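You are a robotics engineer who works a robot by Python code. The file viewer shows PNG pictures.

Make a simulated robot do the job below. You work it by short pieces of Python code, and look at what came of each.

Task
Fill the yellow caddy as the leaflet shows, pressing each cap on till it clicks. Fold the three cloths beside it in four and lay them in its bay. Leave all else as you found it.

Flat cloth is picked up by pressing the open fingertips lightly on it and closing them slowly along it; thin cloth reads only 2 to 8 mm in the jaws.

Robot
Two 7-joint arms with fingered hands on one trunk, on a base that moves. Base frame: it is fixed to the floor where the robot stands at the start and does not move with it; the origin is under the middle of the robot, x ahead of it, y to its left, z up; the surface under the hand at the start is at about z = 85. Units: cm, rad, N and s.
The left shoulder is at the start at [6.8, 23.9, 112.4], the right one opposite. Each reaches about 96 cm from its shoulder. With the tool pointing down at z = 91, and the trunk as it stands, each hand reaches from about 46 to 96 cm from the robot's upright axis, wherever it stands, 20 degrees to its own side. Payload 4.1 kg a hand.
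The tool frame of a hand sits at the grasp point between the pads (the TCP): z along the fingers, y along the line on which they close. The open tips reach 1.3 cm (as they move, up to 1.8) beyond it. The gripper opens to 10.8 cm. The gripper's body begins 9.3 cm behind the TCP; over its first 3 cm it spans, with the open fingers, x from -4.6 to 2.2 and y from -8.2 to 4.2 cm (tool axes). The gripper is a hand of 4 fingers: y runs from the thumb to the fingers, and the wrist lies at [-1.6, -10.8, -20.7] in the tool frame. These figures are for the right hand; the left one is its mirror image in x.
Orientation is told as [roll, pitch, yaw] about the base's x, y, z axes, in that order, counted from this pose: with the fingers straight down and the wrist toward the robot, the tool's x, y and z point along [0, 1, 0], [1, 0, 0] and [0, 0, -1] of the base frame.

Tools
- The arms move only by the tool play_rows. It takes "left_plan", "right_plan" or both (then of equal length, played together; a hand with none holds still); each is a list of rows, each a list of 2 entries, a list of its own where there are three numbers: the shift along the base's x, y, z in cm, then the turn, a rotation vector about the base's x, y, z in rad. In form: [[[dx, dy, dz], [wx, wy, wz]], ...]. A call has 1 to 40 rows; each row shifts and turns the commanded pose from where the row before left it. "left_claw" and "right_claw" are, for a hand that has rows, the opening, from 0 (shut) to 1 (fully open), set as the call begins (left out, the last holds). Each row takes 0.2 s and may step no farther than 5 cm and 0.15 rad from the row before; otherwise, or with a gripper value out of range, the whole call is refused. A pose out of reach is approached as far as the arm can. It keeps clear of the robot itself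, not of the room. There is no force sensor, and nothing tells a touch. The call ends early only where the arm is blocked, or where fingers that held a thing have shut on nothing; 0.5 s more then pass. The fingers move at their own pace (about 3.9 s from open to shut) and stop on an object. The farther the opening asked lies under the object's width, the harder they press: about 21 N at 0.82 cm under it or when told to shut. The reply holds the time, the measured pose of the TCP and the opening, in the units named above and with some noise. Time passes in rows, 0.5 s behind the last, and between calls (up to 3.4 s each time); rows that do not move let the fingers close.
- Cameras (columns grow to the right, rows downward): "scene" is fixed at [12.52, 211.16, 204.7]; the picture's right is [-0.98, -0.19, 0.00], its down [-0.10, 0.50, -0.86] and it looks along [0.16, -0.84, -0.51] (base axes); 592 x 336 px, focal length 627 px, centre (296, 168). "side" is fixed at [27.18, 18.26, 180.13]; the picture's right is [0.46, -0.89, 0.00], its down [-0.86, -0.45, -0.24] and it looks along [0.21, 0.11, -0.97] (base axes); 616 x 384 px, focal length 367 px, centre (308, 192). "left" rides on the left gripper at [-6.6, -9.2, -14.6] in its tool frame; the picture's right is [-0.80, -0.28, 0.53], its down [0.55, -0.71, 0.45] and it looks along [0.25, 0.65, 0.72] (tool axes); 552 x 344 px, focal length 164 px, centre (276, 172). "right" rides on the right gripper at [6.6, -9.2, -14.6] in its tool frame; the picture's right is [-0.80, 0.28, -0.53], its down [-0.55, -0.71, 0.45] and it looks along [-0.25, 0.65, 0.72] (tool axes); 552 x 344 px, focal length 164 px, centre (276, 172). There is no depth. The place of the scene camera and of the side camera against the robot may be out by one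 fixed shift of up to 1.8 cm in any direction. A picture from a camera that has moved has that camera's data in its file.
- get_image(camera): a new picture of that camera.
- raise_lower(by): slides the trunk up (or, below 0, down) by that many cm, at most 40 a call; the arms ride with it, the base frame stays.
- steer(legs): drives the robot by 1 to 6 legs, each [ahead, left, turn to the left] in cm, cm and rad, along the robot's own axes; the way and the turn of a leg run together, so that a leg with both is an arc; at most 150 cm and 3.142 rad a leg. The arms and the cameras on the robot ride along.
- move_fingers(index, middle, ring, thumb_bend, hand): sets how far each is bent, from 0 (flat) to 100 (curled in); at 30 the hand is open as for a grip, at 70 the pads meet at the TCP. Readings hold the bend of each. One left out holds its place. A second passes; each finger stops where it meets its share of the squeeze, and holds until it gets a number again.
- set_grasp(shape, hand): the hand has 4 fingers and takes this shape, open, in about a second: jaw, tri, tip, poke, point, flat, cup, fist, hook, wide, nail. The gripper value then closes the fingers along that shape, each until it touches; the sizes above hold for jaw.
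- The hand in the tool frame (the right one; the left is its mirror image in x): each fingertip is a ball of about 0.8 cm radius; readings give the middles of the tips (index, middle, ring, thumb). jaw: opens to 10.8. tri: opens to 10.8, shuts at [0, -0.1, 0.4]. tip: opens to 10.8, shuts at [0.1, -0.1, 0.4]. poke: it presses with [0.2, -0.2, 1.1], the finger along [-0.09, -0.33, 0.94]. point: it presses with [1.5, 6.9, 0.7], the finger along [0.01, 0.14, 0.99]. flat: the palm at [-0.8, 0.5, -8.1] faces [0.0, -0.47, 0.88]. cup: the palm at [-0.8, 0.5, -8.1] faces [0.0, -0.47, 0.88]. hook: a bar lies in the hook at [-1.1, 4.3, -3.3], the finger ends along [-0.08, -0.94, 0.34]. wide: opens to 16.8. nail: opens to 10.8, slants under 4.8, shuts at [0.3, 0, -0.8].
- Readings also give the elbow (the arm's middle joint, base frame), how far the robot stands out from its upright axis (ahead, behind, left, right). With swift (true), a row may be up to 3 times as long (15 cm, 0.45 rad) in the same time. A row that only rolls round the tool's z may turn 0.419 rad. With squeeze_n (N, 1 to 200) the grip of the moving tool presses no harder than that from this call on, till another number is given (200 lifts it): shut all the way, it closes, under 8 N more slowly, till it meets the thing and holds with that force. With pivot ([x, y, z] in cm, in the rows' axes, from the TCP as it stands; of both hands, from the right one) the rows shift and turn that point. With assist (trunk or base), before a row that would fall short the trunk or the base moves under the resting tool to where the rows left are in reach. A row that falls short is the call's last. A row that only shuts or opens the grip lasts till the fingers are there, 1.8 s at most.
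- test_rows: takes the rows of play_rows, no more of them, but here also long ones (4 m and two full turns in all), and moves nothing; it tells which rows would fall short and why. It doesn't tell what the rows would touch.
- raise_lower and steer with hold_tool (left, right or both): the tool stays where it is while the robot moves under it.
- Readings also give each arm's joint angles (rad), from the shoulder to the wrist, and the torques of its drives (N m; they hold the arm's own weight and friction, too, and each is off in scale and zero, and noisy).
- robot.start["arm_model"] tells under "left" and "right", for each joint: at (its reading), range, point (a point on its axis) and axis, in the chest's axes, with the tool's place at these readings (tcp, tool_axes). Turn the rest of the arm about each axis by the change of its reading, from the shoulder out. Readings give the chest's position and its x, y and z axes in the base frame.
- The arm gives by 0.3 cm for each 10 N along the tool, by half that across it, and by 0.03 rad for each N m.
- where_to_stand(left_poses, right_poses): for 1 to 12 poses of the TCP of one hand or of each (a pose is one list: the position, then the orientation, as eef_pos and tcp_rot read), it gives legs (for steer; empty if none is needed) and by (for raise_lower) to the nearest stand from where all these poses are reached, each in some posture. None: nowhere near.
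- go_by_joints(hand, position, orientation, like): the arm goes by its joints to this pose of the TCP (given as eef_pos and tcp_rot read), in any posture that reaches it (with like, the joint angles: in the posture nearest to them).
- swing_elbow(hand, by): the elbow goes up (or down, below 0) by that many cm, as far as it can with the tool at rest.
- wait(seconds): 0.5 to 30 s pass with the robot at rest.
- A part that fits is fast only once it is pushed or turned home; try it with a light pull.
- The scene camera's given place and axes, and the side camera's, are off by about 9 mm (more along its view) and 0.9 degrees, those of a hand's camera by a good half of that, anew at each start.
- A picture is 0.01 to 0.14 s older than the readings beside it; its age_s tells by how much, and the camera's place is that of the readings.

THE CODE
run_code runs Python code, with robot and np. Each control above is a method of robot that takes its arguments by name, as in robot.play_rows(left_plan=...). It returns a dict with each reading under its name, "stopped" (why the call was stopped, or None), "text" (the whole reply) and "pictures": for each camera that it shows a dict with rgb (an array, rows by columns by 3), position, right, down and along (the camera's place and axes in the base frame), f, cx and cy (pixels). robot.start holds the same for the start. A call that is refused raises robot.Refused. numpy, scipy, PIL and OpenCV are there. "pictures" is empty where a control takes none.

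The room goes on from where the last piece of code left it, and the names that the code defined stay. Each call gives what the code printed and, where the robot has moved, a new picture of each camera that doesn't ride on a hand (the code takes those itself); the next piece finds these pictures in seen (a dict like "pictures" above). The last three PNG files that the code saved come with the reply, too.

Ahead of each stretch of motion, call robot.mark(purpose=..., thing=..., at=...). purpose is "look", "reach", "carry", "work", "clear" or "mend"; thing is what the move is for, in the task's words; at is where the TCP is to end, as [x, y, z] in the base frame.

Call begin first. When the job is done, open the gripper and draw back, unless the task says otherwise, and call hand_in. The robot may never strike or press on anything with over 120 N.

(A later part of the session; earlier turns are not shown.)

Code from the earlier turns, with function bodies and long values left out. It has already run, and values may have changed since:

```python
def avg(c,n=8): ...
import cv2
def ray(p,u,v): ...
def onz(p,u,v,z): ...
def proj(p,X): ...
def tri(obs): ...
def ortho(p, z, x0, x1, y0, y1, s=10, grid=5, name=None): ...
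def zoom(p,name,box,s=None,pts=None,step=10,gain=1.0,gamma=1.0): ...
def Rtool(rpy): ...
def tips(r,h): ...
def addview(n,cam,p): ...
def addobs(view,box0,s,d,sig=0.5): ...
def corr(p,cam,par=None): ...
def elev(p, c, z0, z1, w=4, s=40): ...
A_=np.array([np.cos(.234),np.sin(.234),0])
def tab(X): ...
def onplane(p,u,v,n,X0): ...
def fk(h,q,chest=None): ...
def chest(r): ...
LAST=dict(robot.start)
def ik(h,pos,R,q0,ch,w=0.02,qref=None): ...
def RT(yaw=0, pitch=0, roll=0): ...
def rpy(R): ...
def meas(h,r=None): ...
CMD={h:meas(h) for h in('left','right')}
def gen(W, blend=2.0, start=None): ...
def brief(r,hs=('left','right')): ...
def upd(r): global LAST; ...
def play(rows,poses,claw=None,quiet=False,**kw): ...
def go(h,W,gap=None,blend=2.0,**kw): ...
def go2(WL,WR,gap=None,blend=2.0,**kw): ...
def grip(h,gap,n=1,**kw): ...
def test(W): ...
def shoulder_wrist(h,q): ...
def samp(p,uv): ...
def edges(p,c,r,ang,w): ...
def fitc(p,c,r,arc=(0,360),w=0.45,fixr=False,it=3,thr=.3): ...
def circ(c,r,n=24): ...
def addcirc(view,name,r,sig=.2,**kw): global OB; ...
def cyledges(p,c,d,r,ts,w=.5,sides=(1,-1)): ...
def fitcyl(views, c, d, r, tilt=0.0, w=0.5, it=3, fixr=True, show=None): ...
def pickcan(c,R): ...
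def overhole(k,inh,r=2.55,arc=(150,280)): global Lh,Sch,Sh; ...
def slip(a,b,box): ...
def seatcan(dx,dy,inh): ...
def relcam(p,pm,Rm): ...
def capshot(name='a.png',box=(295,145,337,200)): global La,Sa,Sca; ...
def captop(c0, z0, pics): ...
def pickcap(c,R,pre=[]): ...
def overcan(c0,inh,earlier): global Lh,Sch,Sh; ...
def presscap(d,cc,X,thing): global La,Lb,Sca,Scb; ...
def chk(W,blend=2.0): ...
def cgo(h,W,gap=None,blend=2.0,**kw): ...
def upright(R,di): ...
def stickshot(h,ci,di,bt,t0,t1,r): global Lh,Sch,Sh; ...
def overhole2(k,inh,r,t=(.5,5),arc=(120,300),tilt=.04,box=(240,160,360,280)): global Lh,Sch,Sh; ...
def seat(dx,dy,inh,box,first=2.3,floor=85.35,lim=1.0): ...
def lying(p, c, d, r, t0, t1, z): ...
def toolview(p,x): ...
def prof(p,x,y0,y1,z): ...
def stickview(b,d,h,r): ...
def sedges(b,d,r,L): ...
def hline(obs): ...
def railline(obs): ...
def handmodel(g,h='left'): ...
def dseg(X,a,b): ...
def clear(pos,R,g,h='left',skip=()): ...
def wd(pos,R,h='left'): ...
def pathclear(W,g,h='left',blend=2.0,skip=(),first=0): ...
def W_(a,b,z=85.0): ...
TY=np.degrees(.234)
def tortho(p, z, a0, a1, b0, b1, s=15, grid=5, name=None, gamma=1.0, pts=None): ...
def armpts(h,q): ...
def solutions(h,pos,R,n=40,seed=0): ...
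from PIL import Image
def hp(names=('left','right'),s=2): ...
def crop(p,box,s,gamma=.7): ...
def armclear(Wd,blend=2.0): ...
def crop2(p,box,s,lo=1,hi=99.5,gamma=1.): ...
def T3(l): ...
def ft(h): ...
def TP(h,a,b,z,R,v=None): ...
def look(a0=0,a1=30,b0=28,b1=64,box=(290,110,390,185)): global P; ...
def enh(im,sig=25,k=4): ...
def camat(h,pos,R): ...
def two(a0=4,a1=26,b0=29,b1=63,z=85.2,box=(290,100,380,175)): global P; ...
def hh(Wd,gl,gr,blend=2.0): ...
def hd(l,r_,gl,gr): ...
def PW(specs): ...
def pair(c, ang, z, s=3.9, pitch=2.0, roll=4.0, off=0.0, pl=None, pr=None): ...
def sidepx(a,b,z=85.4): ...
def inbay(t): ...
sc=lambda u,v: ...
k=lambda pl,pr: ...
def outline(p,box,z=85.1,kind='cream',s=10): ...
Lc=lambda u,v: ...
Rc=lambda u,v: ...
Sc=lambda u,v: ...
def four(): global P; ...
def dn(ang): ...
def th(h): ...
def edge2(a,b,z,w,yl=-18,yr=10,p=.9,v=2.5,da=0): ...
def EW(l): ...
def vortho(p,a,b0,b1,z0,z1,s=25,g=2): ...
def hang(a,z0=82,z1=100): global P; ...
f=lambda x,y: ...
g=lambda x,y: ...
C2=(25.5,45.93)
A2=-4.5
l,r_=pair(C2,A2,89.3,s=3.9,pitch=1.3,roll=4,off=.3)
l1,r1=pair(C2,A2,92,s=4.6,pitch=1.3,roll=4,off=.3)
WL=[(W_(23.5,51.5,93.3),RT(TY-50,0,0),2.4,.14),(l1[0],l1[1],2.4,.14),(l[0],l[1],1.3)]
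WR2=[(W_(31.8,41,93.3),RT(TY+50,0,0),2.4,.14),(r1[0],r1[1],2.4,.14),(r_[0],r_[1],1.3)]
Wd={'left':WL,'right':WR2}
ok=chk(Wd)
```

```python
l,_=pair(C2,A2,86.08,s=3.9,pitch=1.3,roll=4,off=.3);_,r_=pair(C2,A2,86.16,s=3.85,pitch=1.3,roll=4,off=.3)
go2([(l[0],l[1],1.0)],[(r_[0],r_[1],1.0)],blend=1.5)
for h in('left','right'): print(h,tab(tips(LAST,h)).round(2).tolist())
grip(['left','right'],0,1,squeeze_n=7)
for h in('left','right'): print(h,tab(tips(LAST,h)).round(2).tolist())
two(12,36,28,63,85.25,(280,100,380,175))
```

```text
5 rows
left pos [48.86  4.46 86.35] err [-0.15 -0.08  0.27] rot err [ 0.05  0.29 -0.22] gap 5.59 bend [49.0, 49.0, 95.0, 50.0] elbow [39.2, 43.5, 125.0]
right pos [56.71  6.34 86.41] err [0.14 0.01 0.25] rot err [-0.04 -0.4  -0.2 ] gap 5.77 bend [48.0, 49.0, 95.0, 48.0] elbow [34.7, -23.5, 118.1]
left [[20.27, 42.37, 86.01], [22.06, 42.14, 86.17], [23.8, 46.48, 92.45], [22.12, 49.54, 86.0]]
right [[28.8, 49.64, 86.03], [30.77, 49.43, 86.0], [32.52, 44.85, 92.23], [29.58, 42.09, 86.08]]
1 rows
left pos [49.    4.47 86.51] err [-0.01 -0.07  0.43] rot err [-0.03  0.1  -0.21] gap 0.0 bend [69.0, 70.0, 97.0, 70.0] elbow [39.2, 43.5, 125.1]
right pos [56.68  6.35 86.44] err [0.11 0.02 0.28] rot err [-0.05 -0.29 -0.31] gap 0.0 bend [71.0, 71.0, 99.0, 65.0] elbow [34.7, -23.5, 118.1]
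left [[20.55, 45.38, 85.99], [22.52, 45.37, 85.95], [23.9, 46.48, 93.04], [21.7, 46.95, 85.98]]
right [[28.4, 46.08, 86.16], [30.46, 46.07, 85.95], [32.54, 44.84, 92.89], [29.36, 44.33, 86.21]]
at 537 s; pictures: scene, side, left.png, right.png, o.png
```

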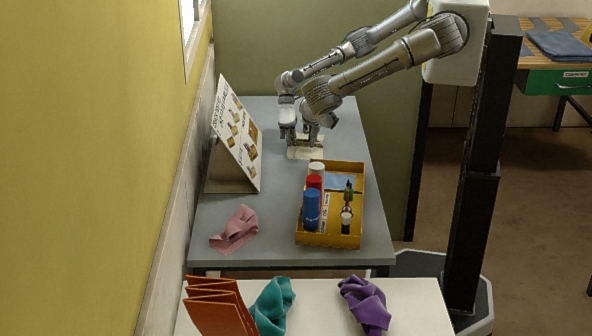

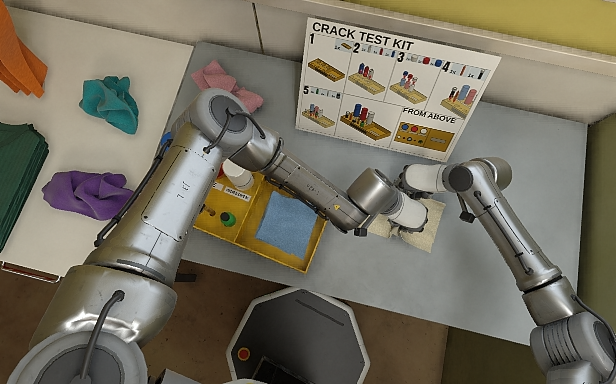

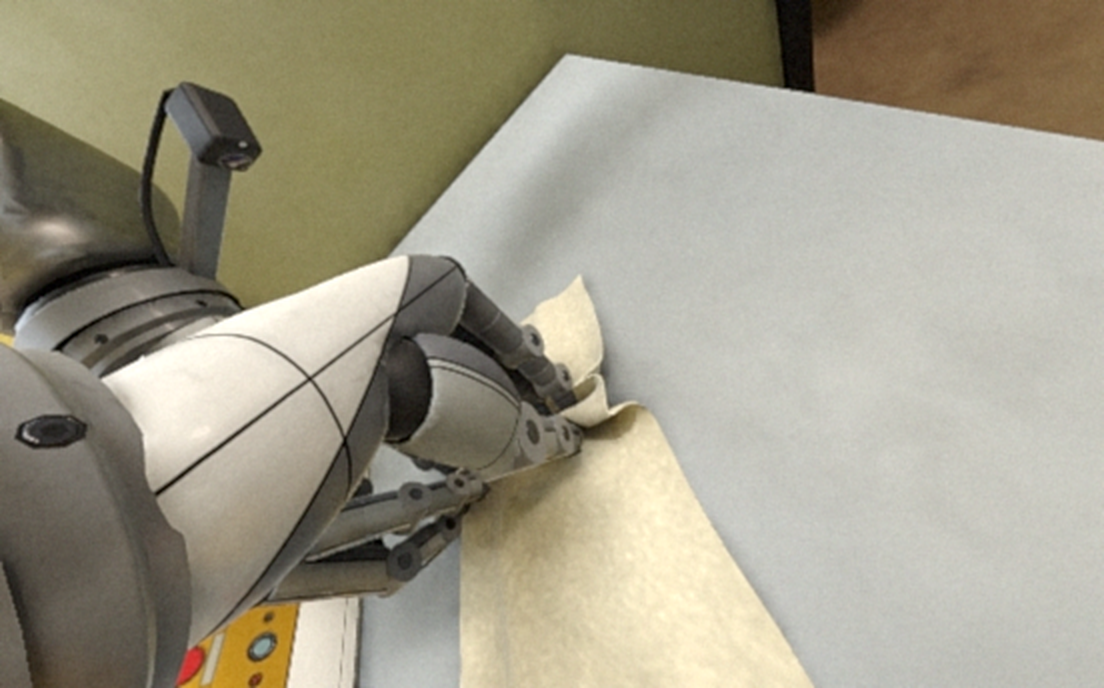

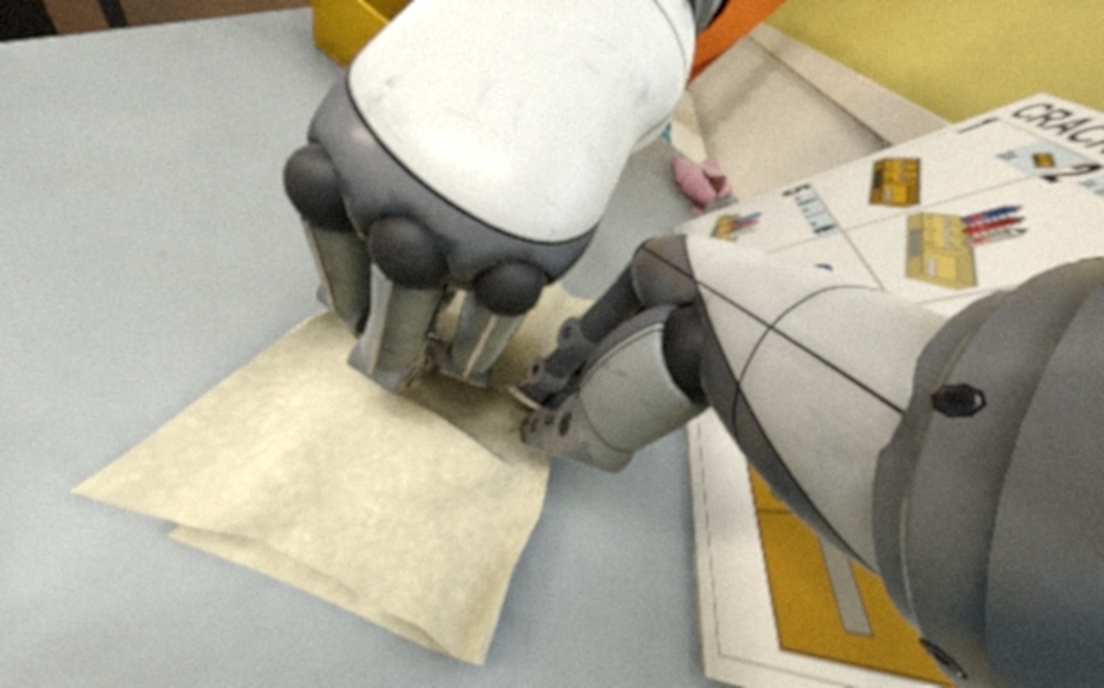

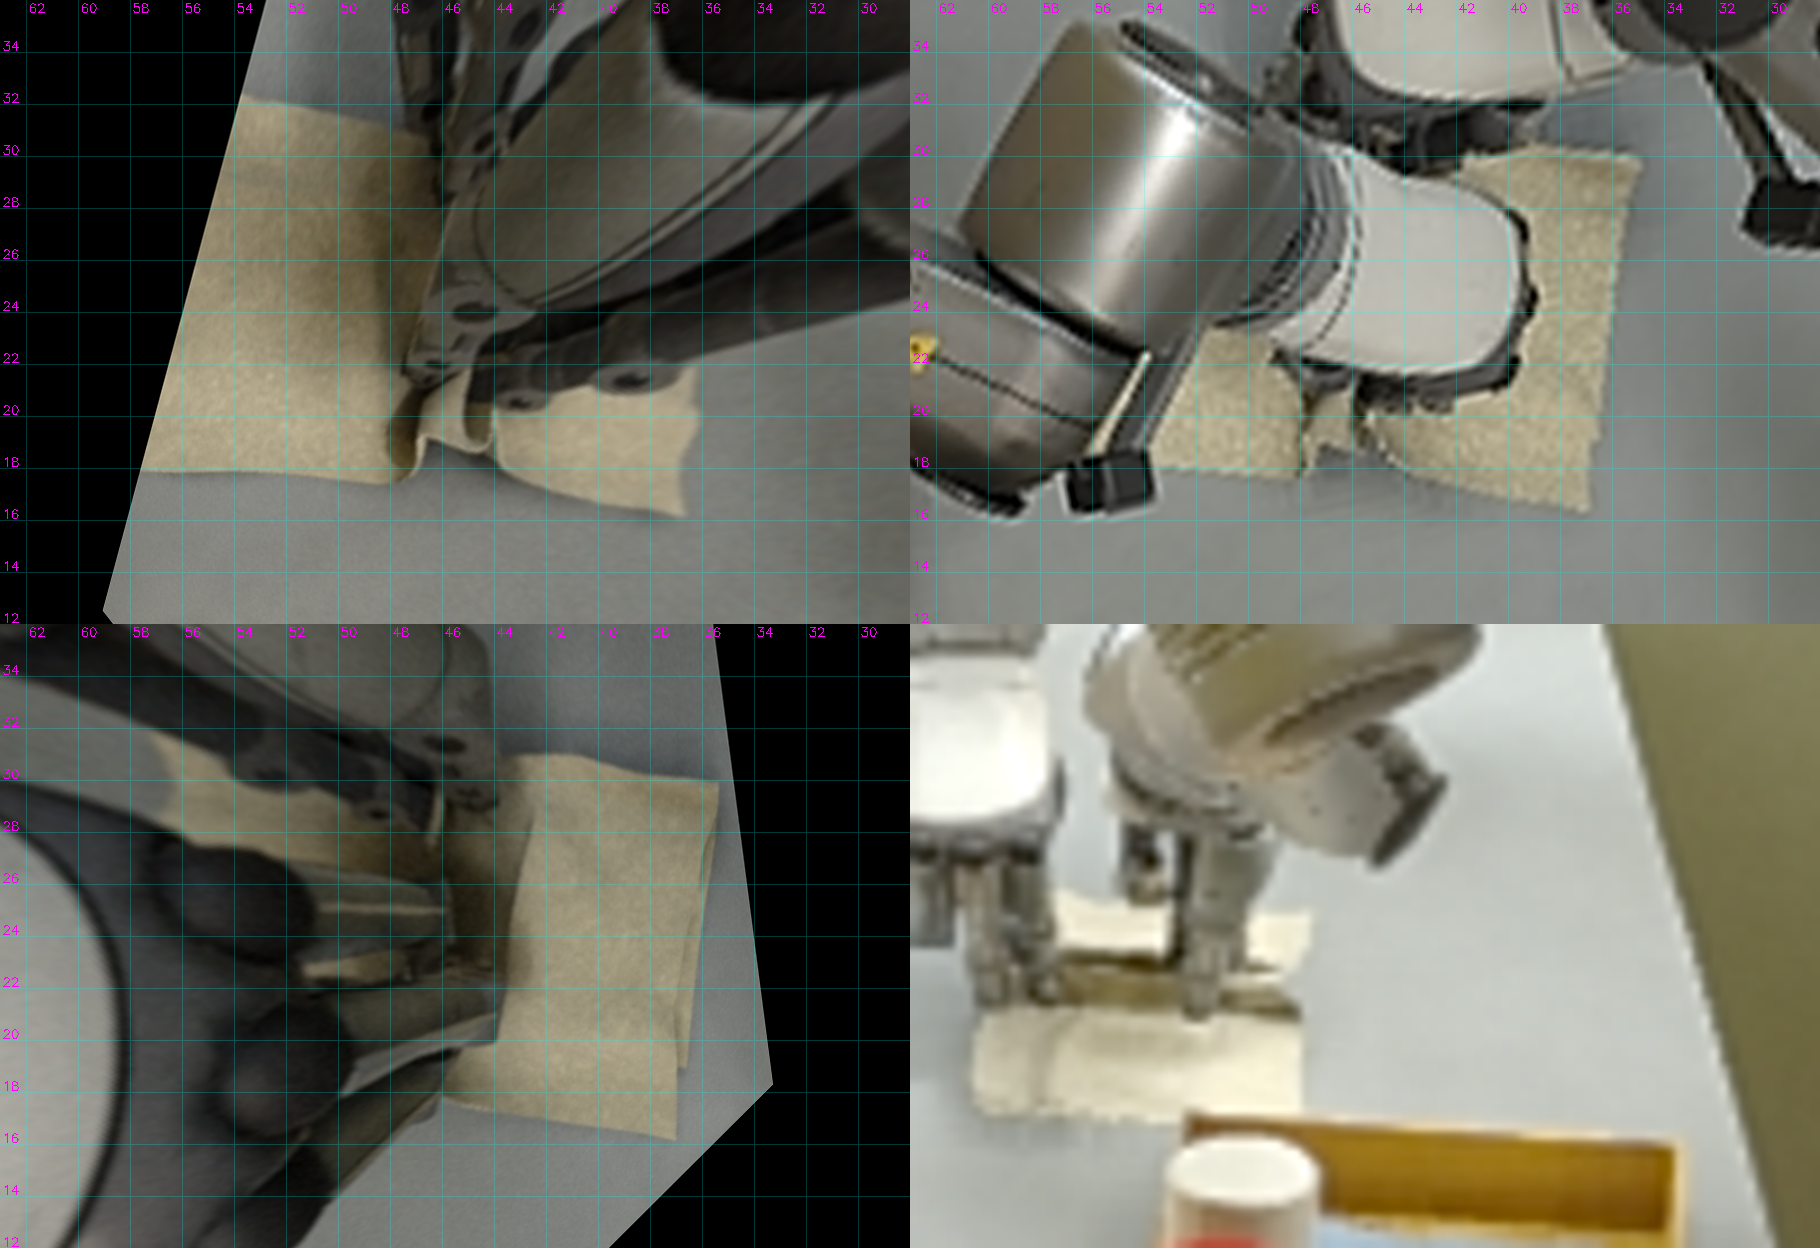

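```python
kk=dict(off=.3,pitch=1.5)
WL,WR2=PW([(C2,A2,88,.8,kk),((24.5,47),-5.5,92.5,1.3,kk)])
robot.mark(purpose='work',thing='cream cloth',at=WL[-1][0].tolist())
go2(WL,WR2,squeeze_n=10)
four()
```

```text
9 rows
left pos [47.73  5.42 92.59] err [-0.04  0.    0.09] rot err [ 0.17  0.13 -0.19] gap 0.0 bend [69.0, 70.0, 100.0, 70.0] elbow [40.5, 46.1, 129.7]
right pos [55.48  7.02 92.41] err [ 0.06 -0.06 -0.09] rot err [-0.15 -0.24  0.06] gap 0.0 bend [71.0, 71.0, 100.0, 67.0] elbow [35.0, -26.8, 120.0]
at 539 s; pictures: scene, side, o.png
```

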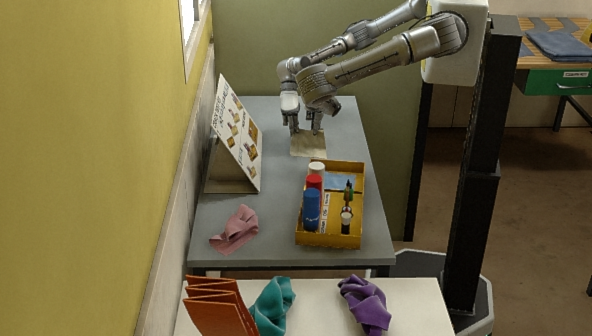

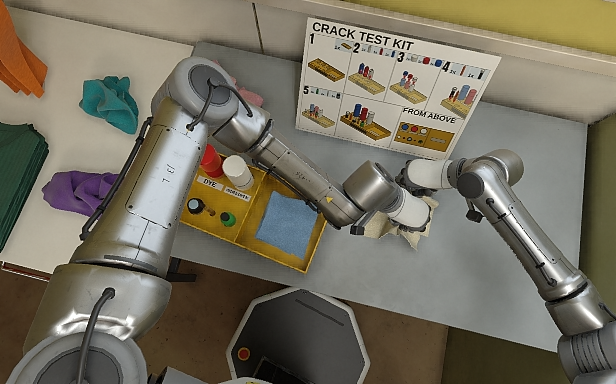

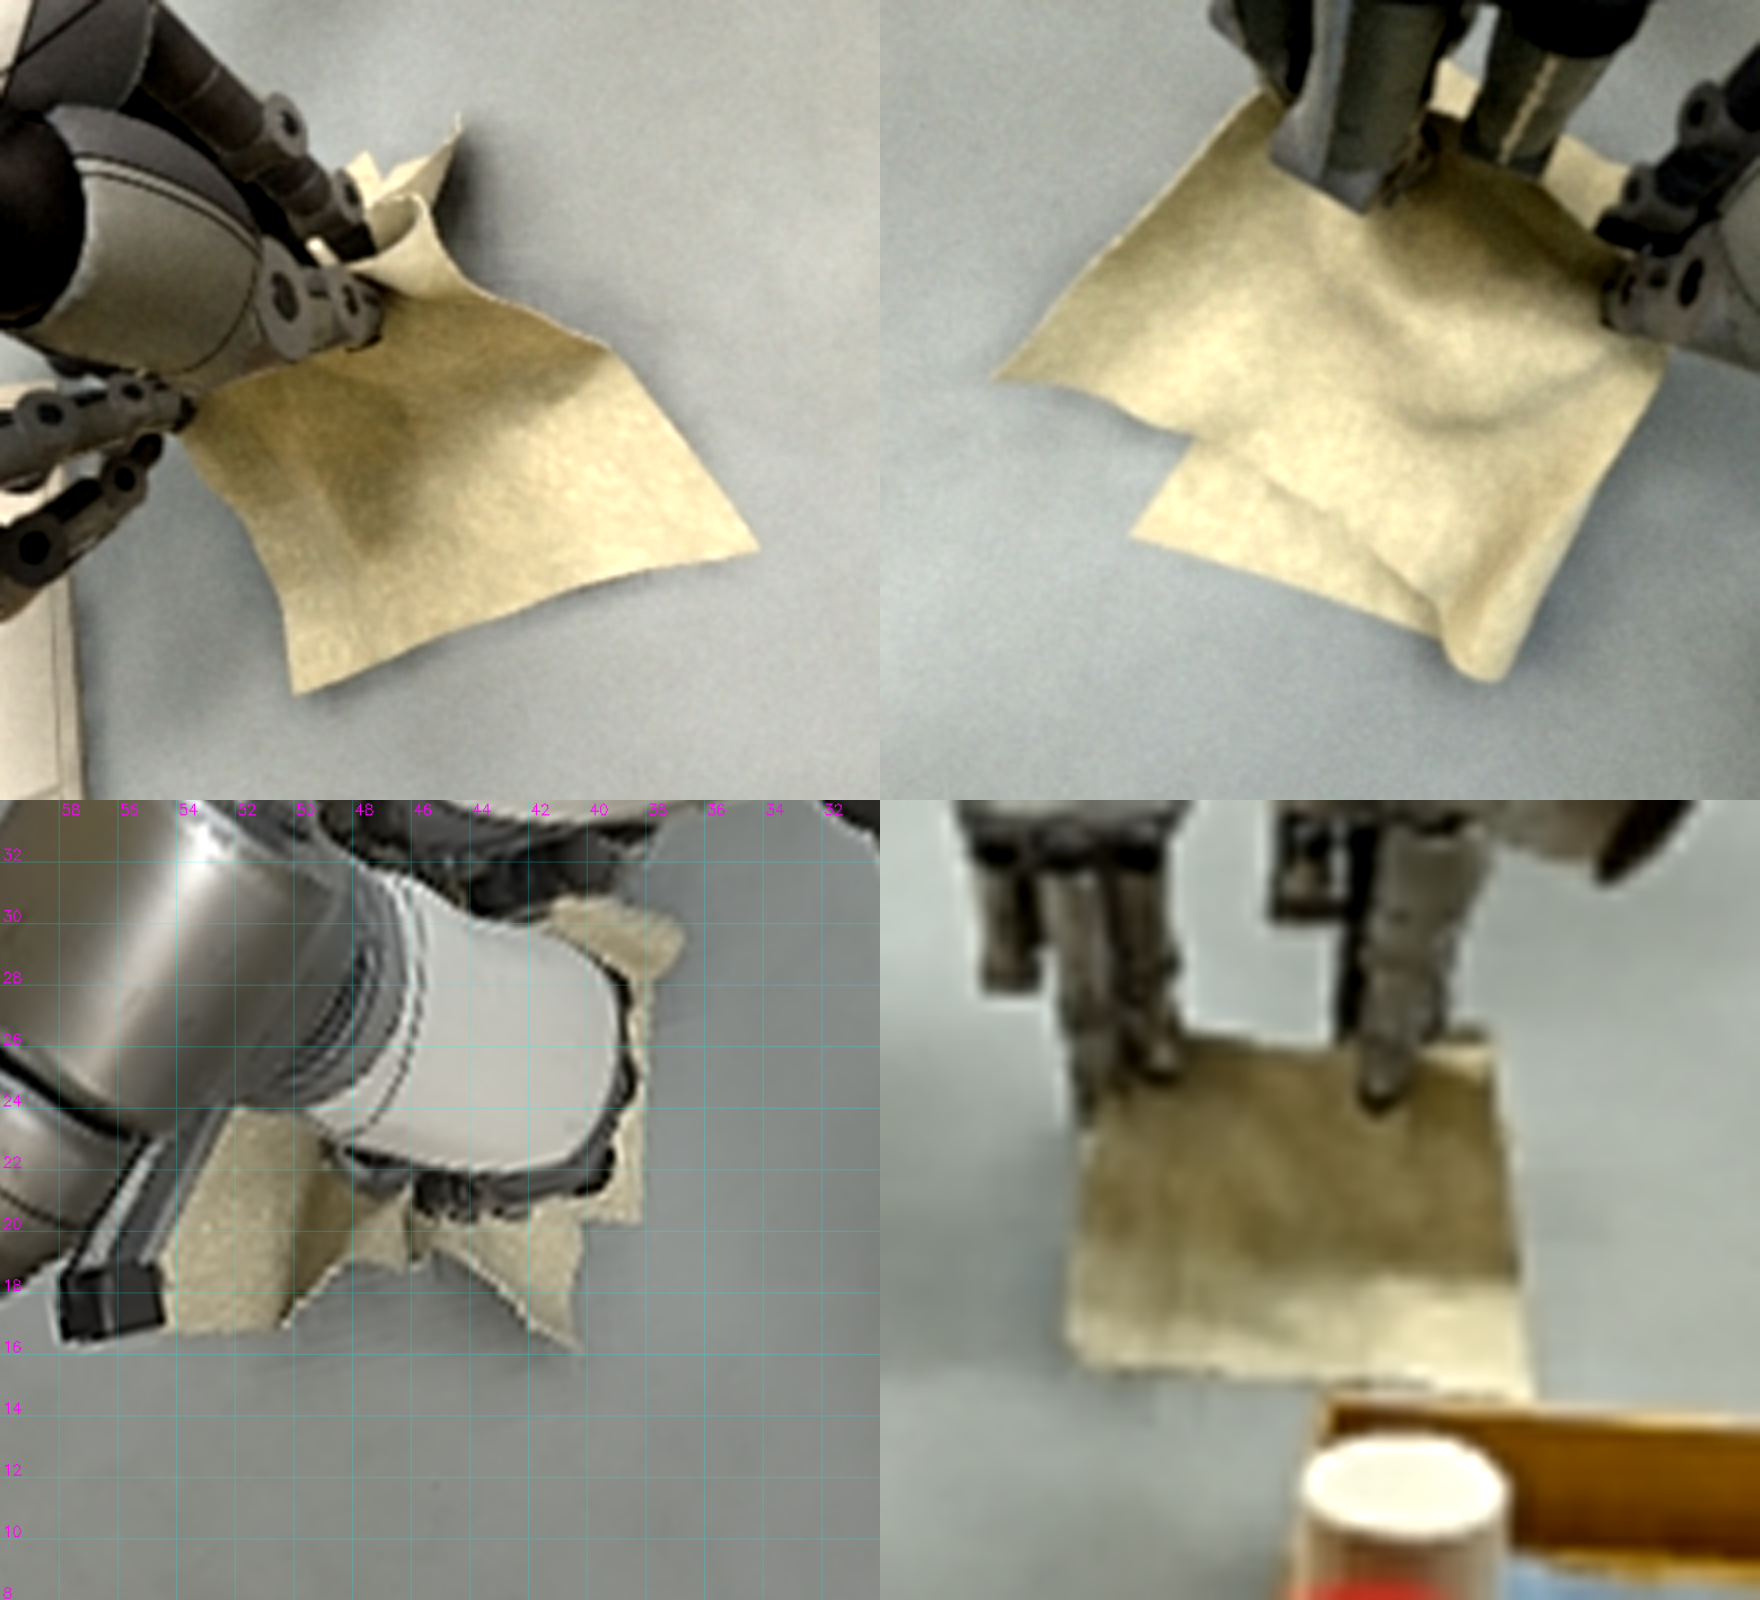

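```python
P={n:corr(avg(n,10),n) for n in('left','right','side')}
a=crop2(P['left'],(255,150,335,230),11,2,99.8);b=crop2(P['right'],(95,190,255,320),6.8,2,99.8)
b=cv2.resize(b,(1083,880));Image.fromarray(np.hstack([a,b])).save('o.png')
L,R_,Sd=P['left'],P['right'],P['side']
f=lambda x,y:(195+x/4,140+y/4);g=lambda x,y:(80+(x-880)/4,140+y/4)
sp=lambda a,b:tuple(proj(Sd,W_(a,b,85.2)))
print('top NR',T3([(L,*f(461,117)),(R_,*g(993,379)),(Sd,*sp(16.05,40.25))]))
print('bot NR',T3([(L,*f(364,151)),(R_,*g(1131,536)),(Sd,*sp(20.25,38.2))]))
print('fold end',T3([(R_,*g(1495,683)),(Sd,*sp(29.5,36.75))]))
for n,x,y in[('top NL',760,548),('FL',296,694),('bend',608,346)]: print(n,tab(onz(L,*f(x,y),85.3)).round(2))
for h in('left','right'): print(h,tab(tips(LAST,h)).round(2).tolist())
```

```text
top NR (array([15.94, 40.34, 85.73]), array([[ 0. , -0. ],
       [ 0.9, -0.4],
       [ 0.2,  0.2]]))
bot NR (array([20.19, 38.22, 85.43]), array([[-0.1,  0.3],
       [-0.2, -0.3],
       [ 0.2,  0.1]]))
fold end (array([29.08, 37.27, 86.99]), array([[-0.9, -0.4],
       [ 0.1, -0.3]]))
top NL [16.55 55.68 85.3 ]
FL [30.93 53.44 85.3 ]
bend [16.63 50.09 85.3 ]
left [[19.53, 46.62, 92.07], [21.47, 46.57, 92.05], [22.83, 47.6, 99.87], [20.56, 48.1, 92.08]]
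right [[27.54, 46.89, 92.16], [29.34, 46.97, 91.91], [31.55, 45.87, 99.28], [28.32, 45.22, 91.98]]
at 539 s; pictures: o.png
```

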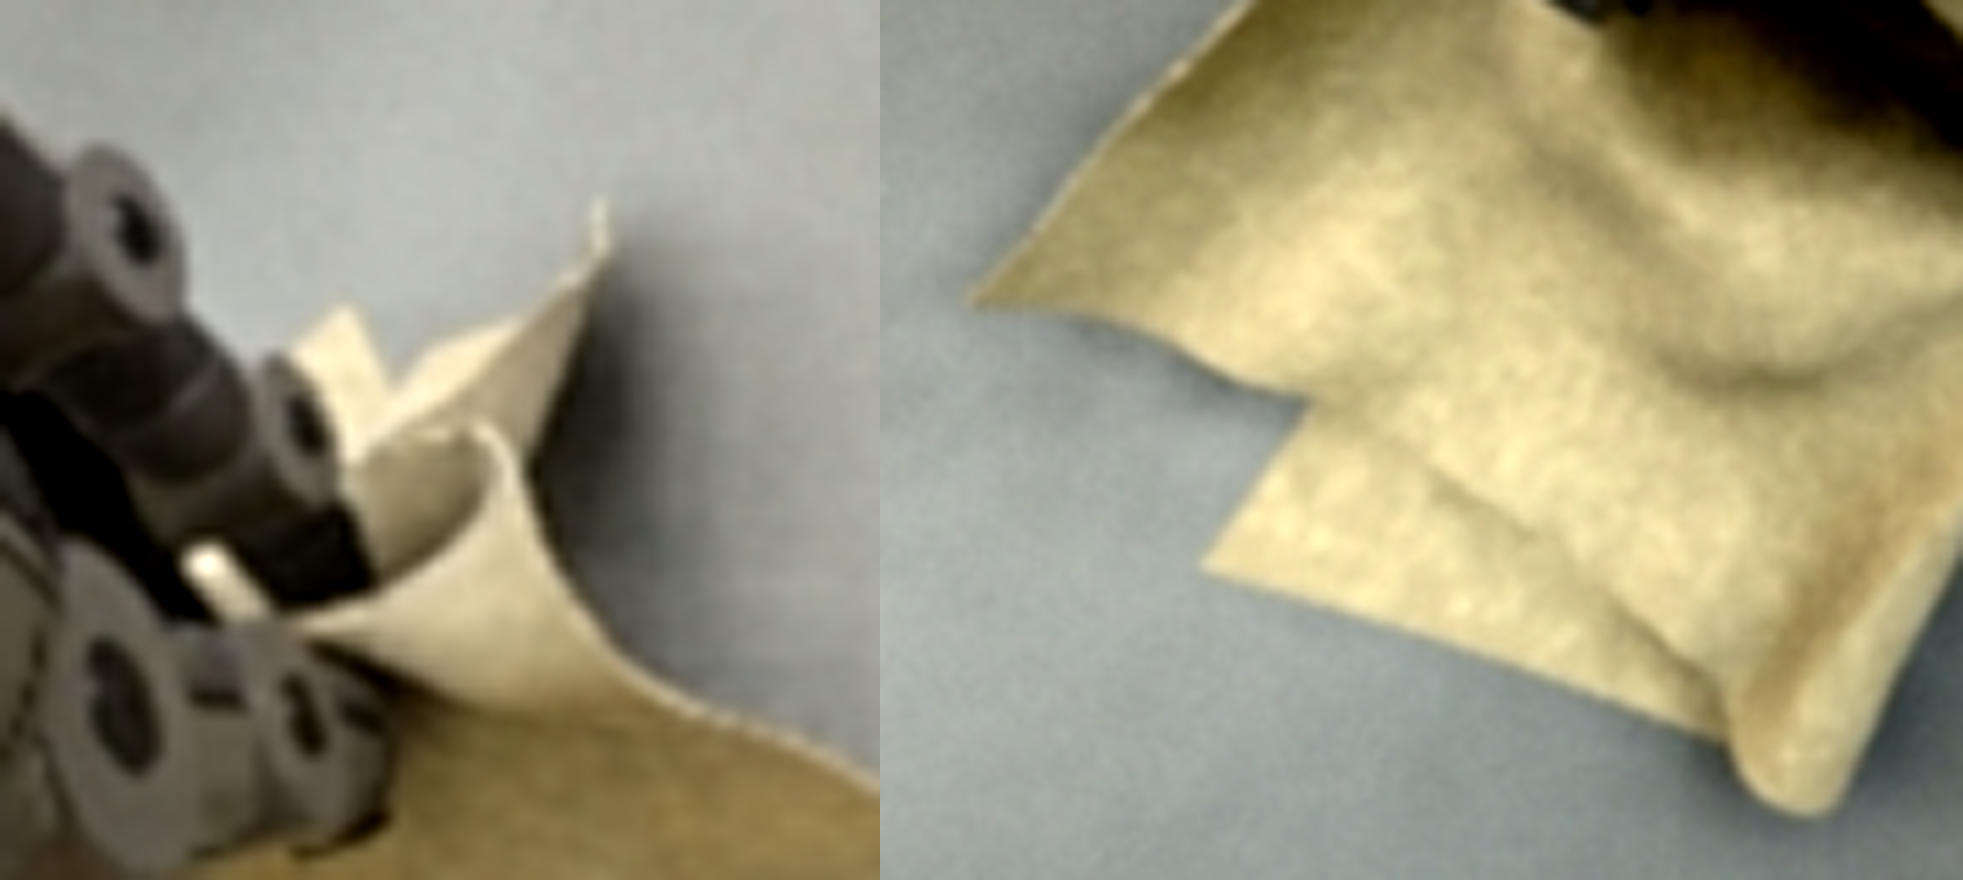

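```python
WL=[(CMD['left'][0]+[0,0,2.6]+.15*A_,None,.9)]
hh({'left':WL,'right':[(None,None,1)]},0,0)
go('left',WL,blend=1.5)
four()
Image.fromarray(tortho(P['right'],85.3,12,34,32,50,45,1,gamma=.8)).save('z.png')
```

```text
hand to hand (1.7, 3)
5 rows
left pos [47.91  5.44 95.18] err [-0.01 -0.01  0.08] rot err [ 0.17  0.13 -0.19] gap 0.0 bend [69.0, 70.0, 100.0, 70.0] elbow [41.1, 46.4, 131.8]
at 541 s; pictures: scene, side, o.png, z.png
```

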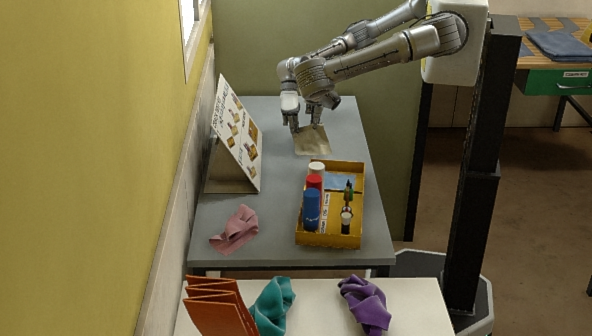

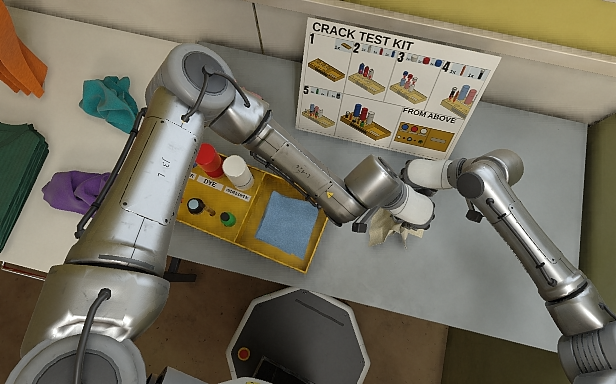

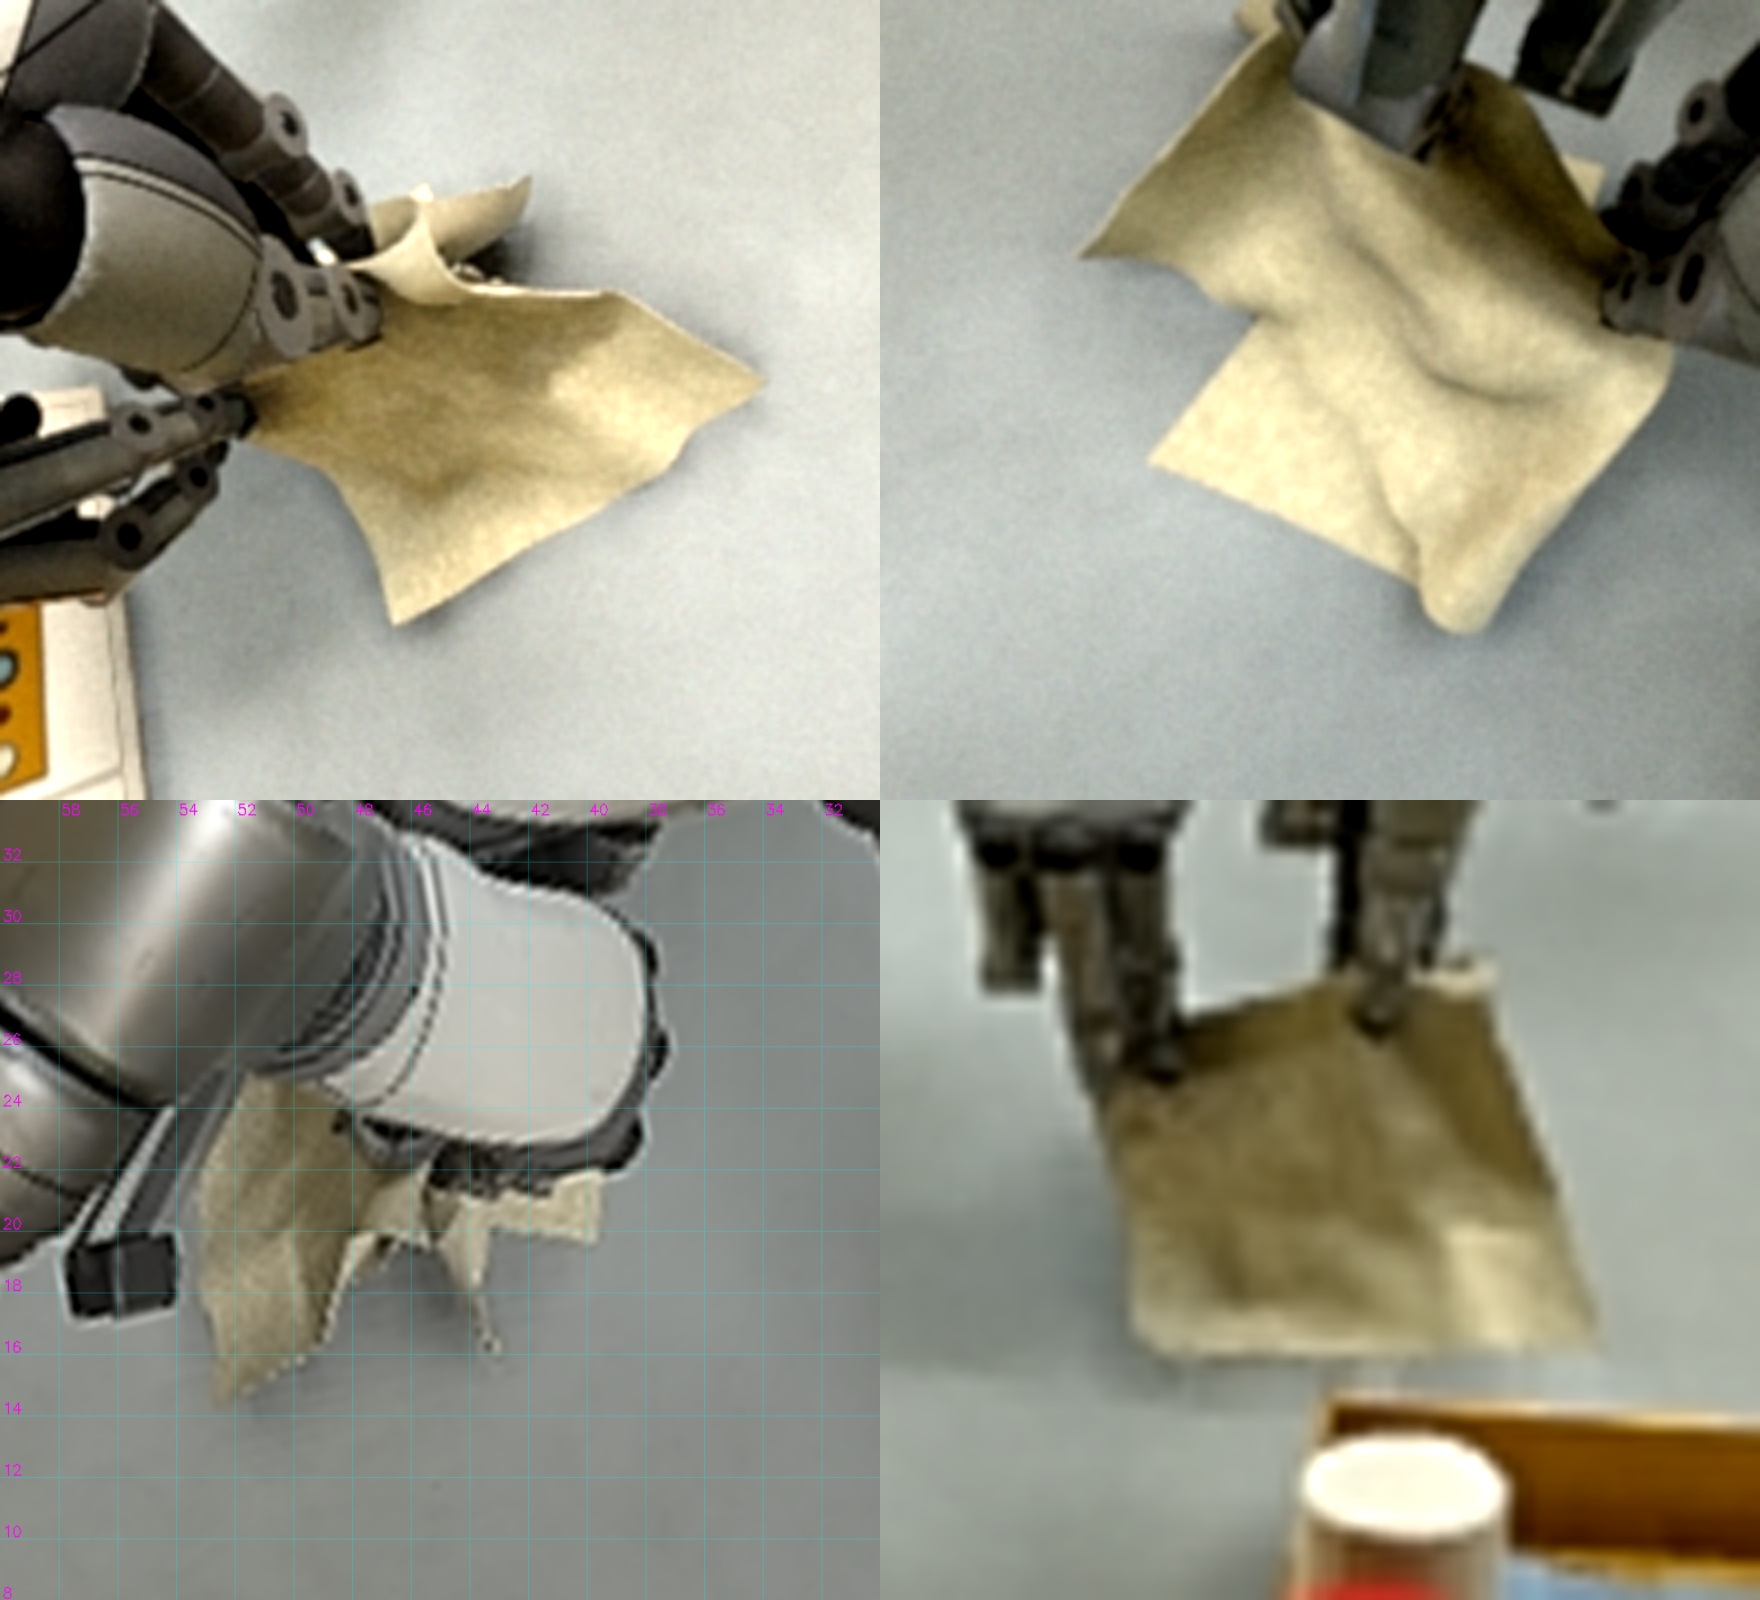

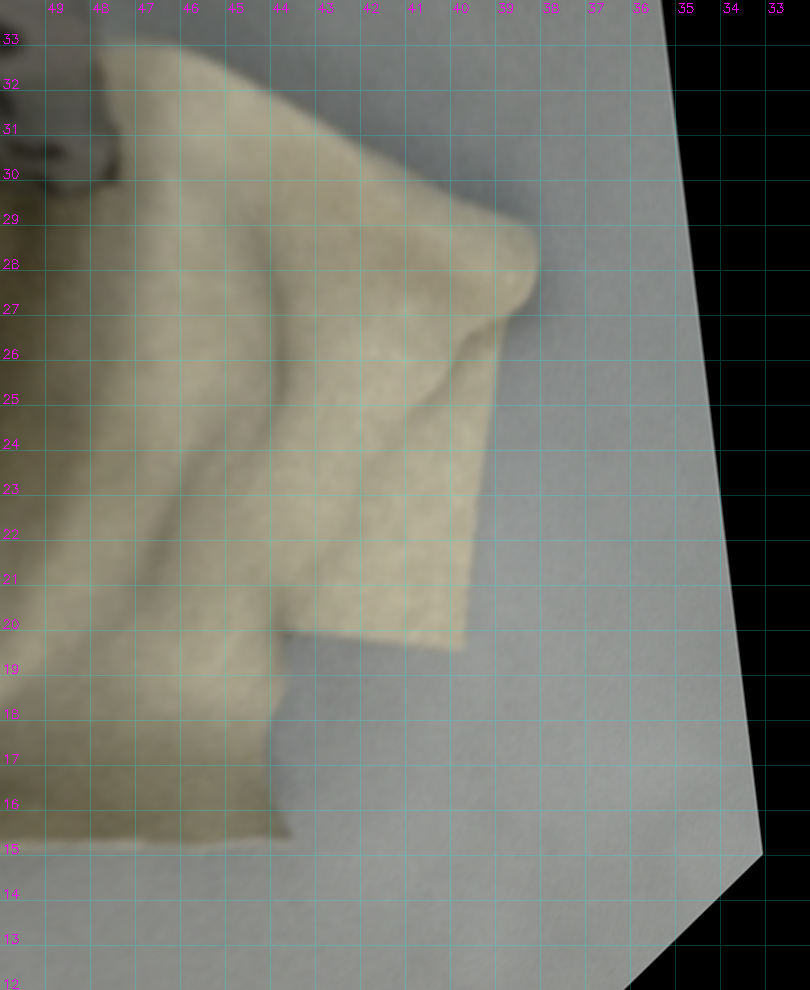

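```python
kk=dict(off=.3,pitch=1.3)
WL,WR2=PW([((24.6,46.8),-5.5,91.8,1.0,kk),((25.3,46.1),A2,88,.9,kk),(C2,A2,86.35,.7,kk)])
robot.mark(purpose='mend',thing='cream cloth',at=WL[-1][0].tolist())
go2(WL,WR2,blend=1.5)
grip(['left','right'],5.2,1)
l1,r1=pair(C2,A2,91.5,s=4.3,pitch=1.3,roll=4,off=.3)
go2([(l1[0],l1[1],1.4)],[(r1[0],r1[1],1.4)],blend=1.5)
two(12,36,28,63,85.4,(280,100,380,175))
```

```text
12 rows
left pos [48.93  4.48 86.75] err [-0.08 -0.06  0.4 ] rot err [-0.11  0.2  -0.33] gap 0.0 bend [69.0, 70.0, 100.0, 70.0] elbow [39.4, 43.6, 125.4]
right pos [56.62  6.4  86.56] err [-0.    0.06  0.21] rot err [ 0.07  0.02 -0.01] gap 0.0 bend [71.0, 71.0, 100.0, 68.0] elbow [34.8, -23.5, 118.2]
1 rows
left pos [48.95  4.47 86.61] err [-0.06 -0.07  0.26] rot err [-0.34  0.23 -0.33] gap 5.11 bend [51.0, 51.0, 95.0, 51.0] elbow [39.3, 43.7, 125.2]
right pos [56.76  6.27 86.42] err [ 0.14 -0.07  0.07] rot err [-0.21 -0.02 -0.01] gap 5.22 bend [51.0, 51.0, 95.0, 50.0] elbow [34.8, -23.5, 118.2]
6 rows
left pos [48.54  4.47 91.61] err [-0.07 -0.01  0.11] rot err [-0.06  0.27 -0.33] gap 5.18 bend [50.0, 51.0, 95.0, 51.0] elbow [40.5, 45.0, 128.6]
right pos [57.16  6.29 91.38] err [ 0.14 -0.11 -0.12] rot err [ 0.07  0.02 -0.01] gap 5.14 bend [51.0, 51.0, 95.0, 51.0] elbow [35.7, -25.7, 120.3]
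at 548 s; pictures: scene, side, left.png, right.png, o.png
```

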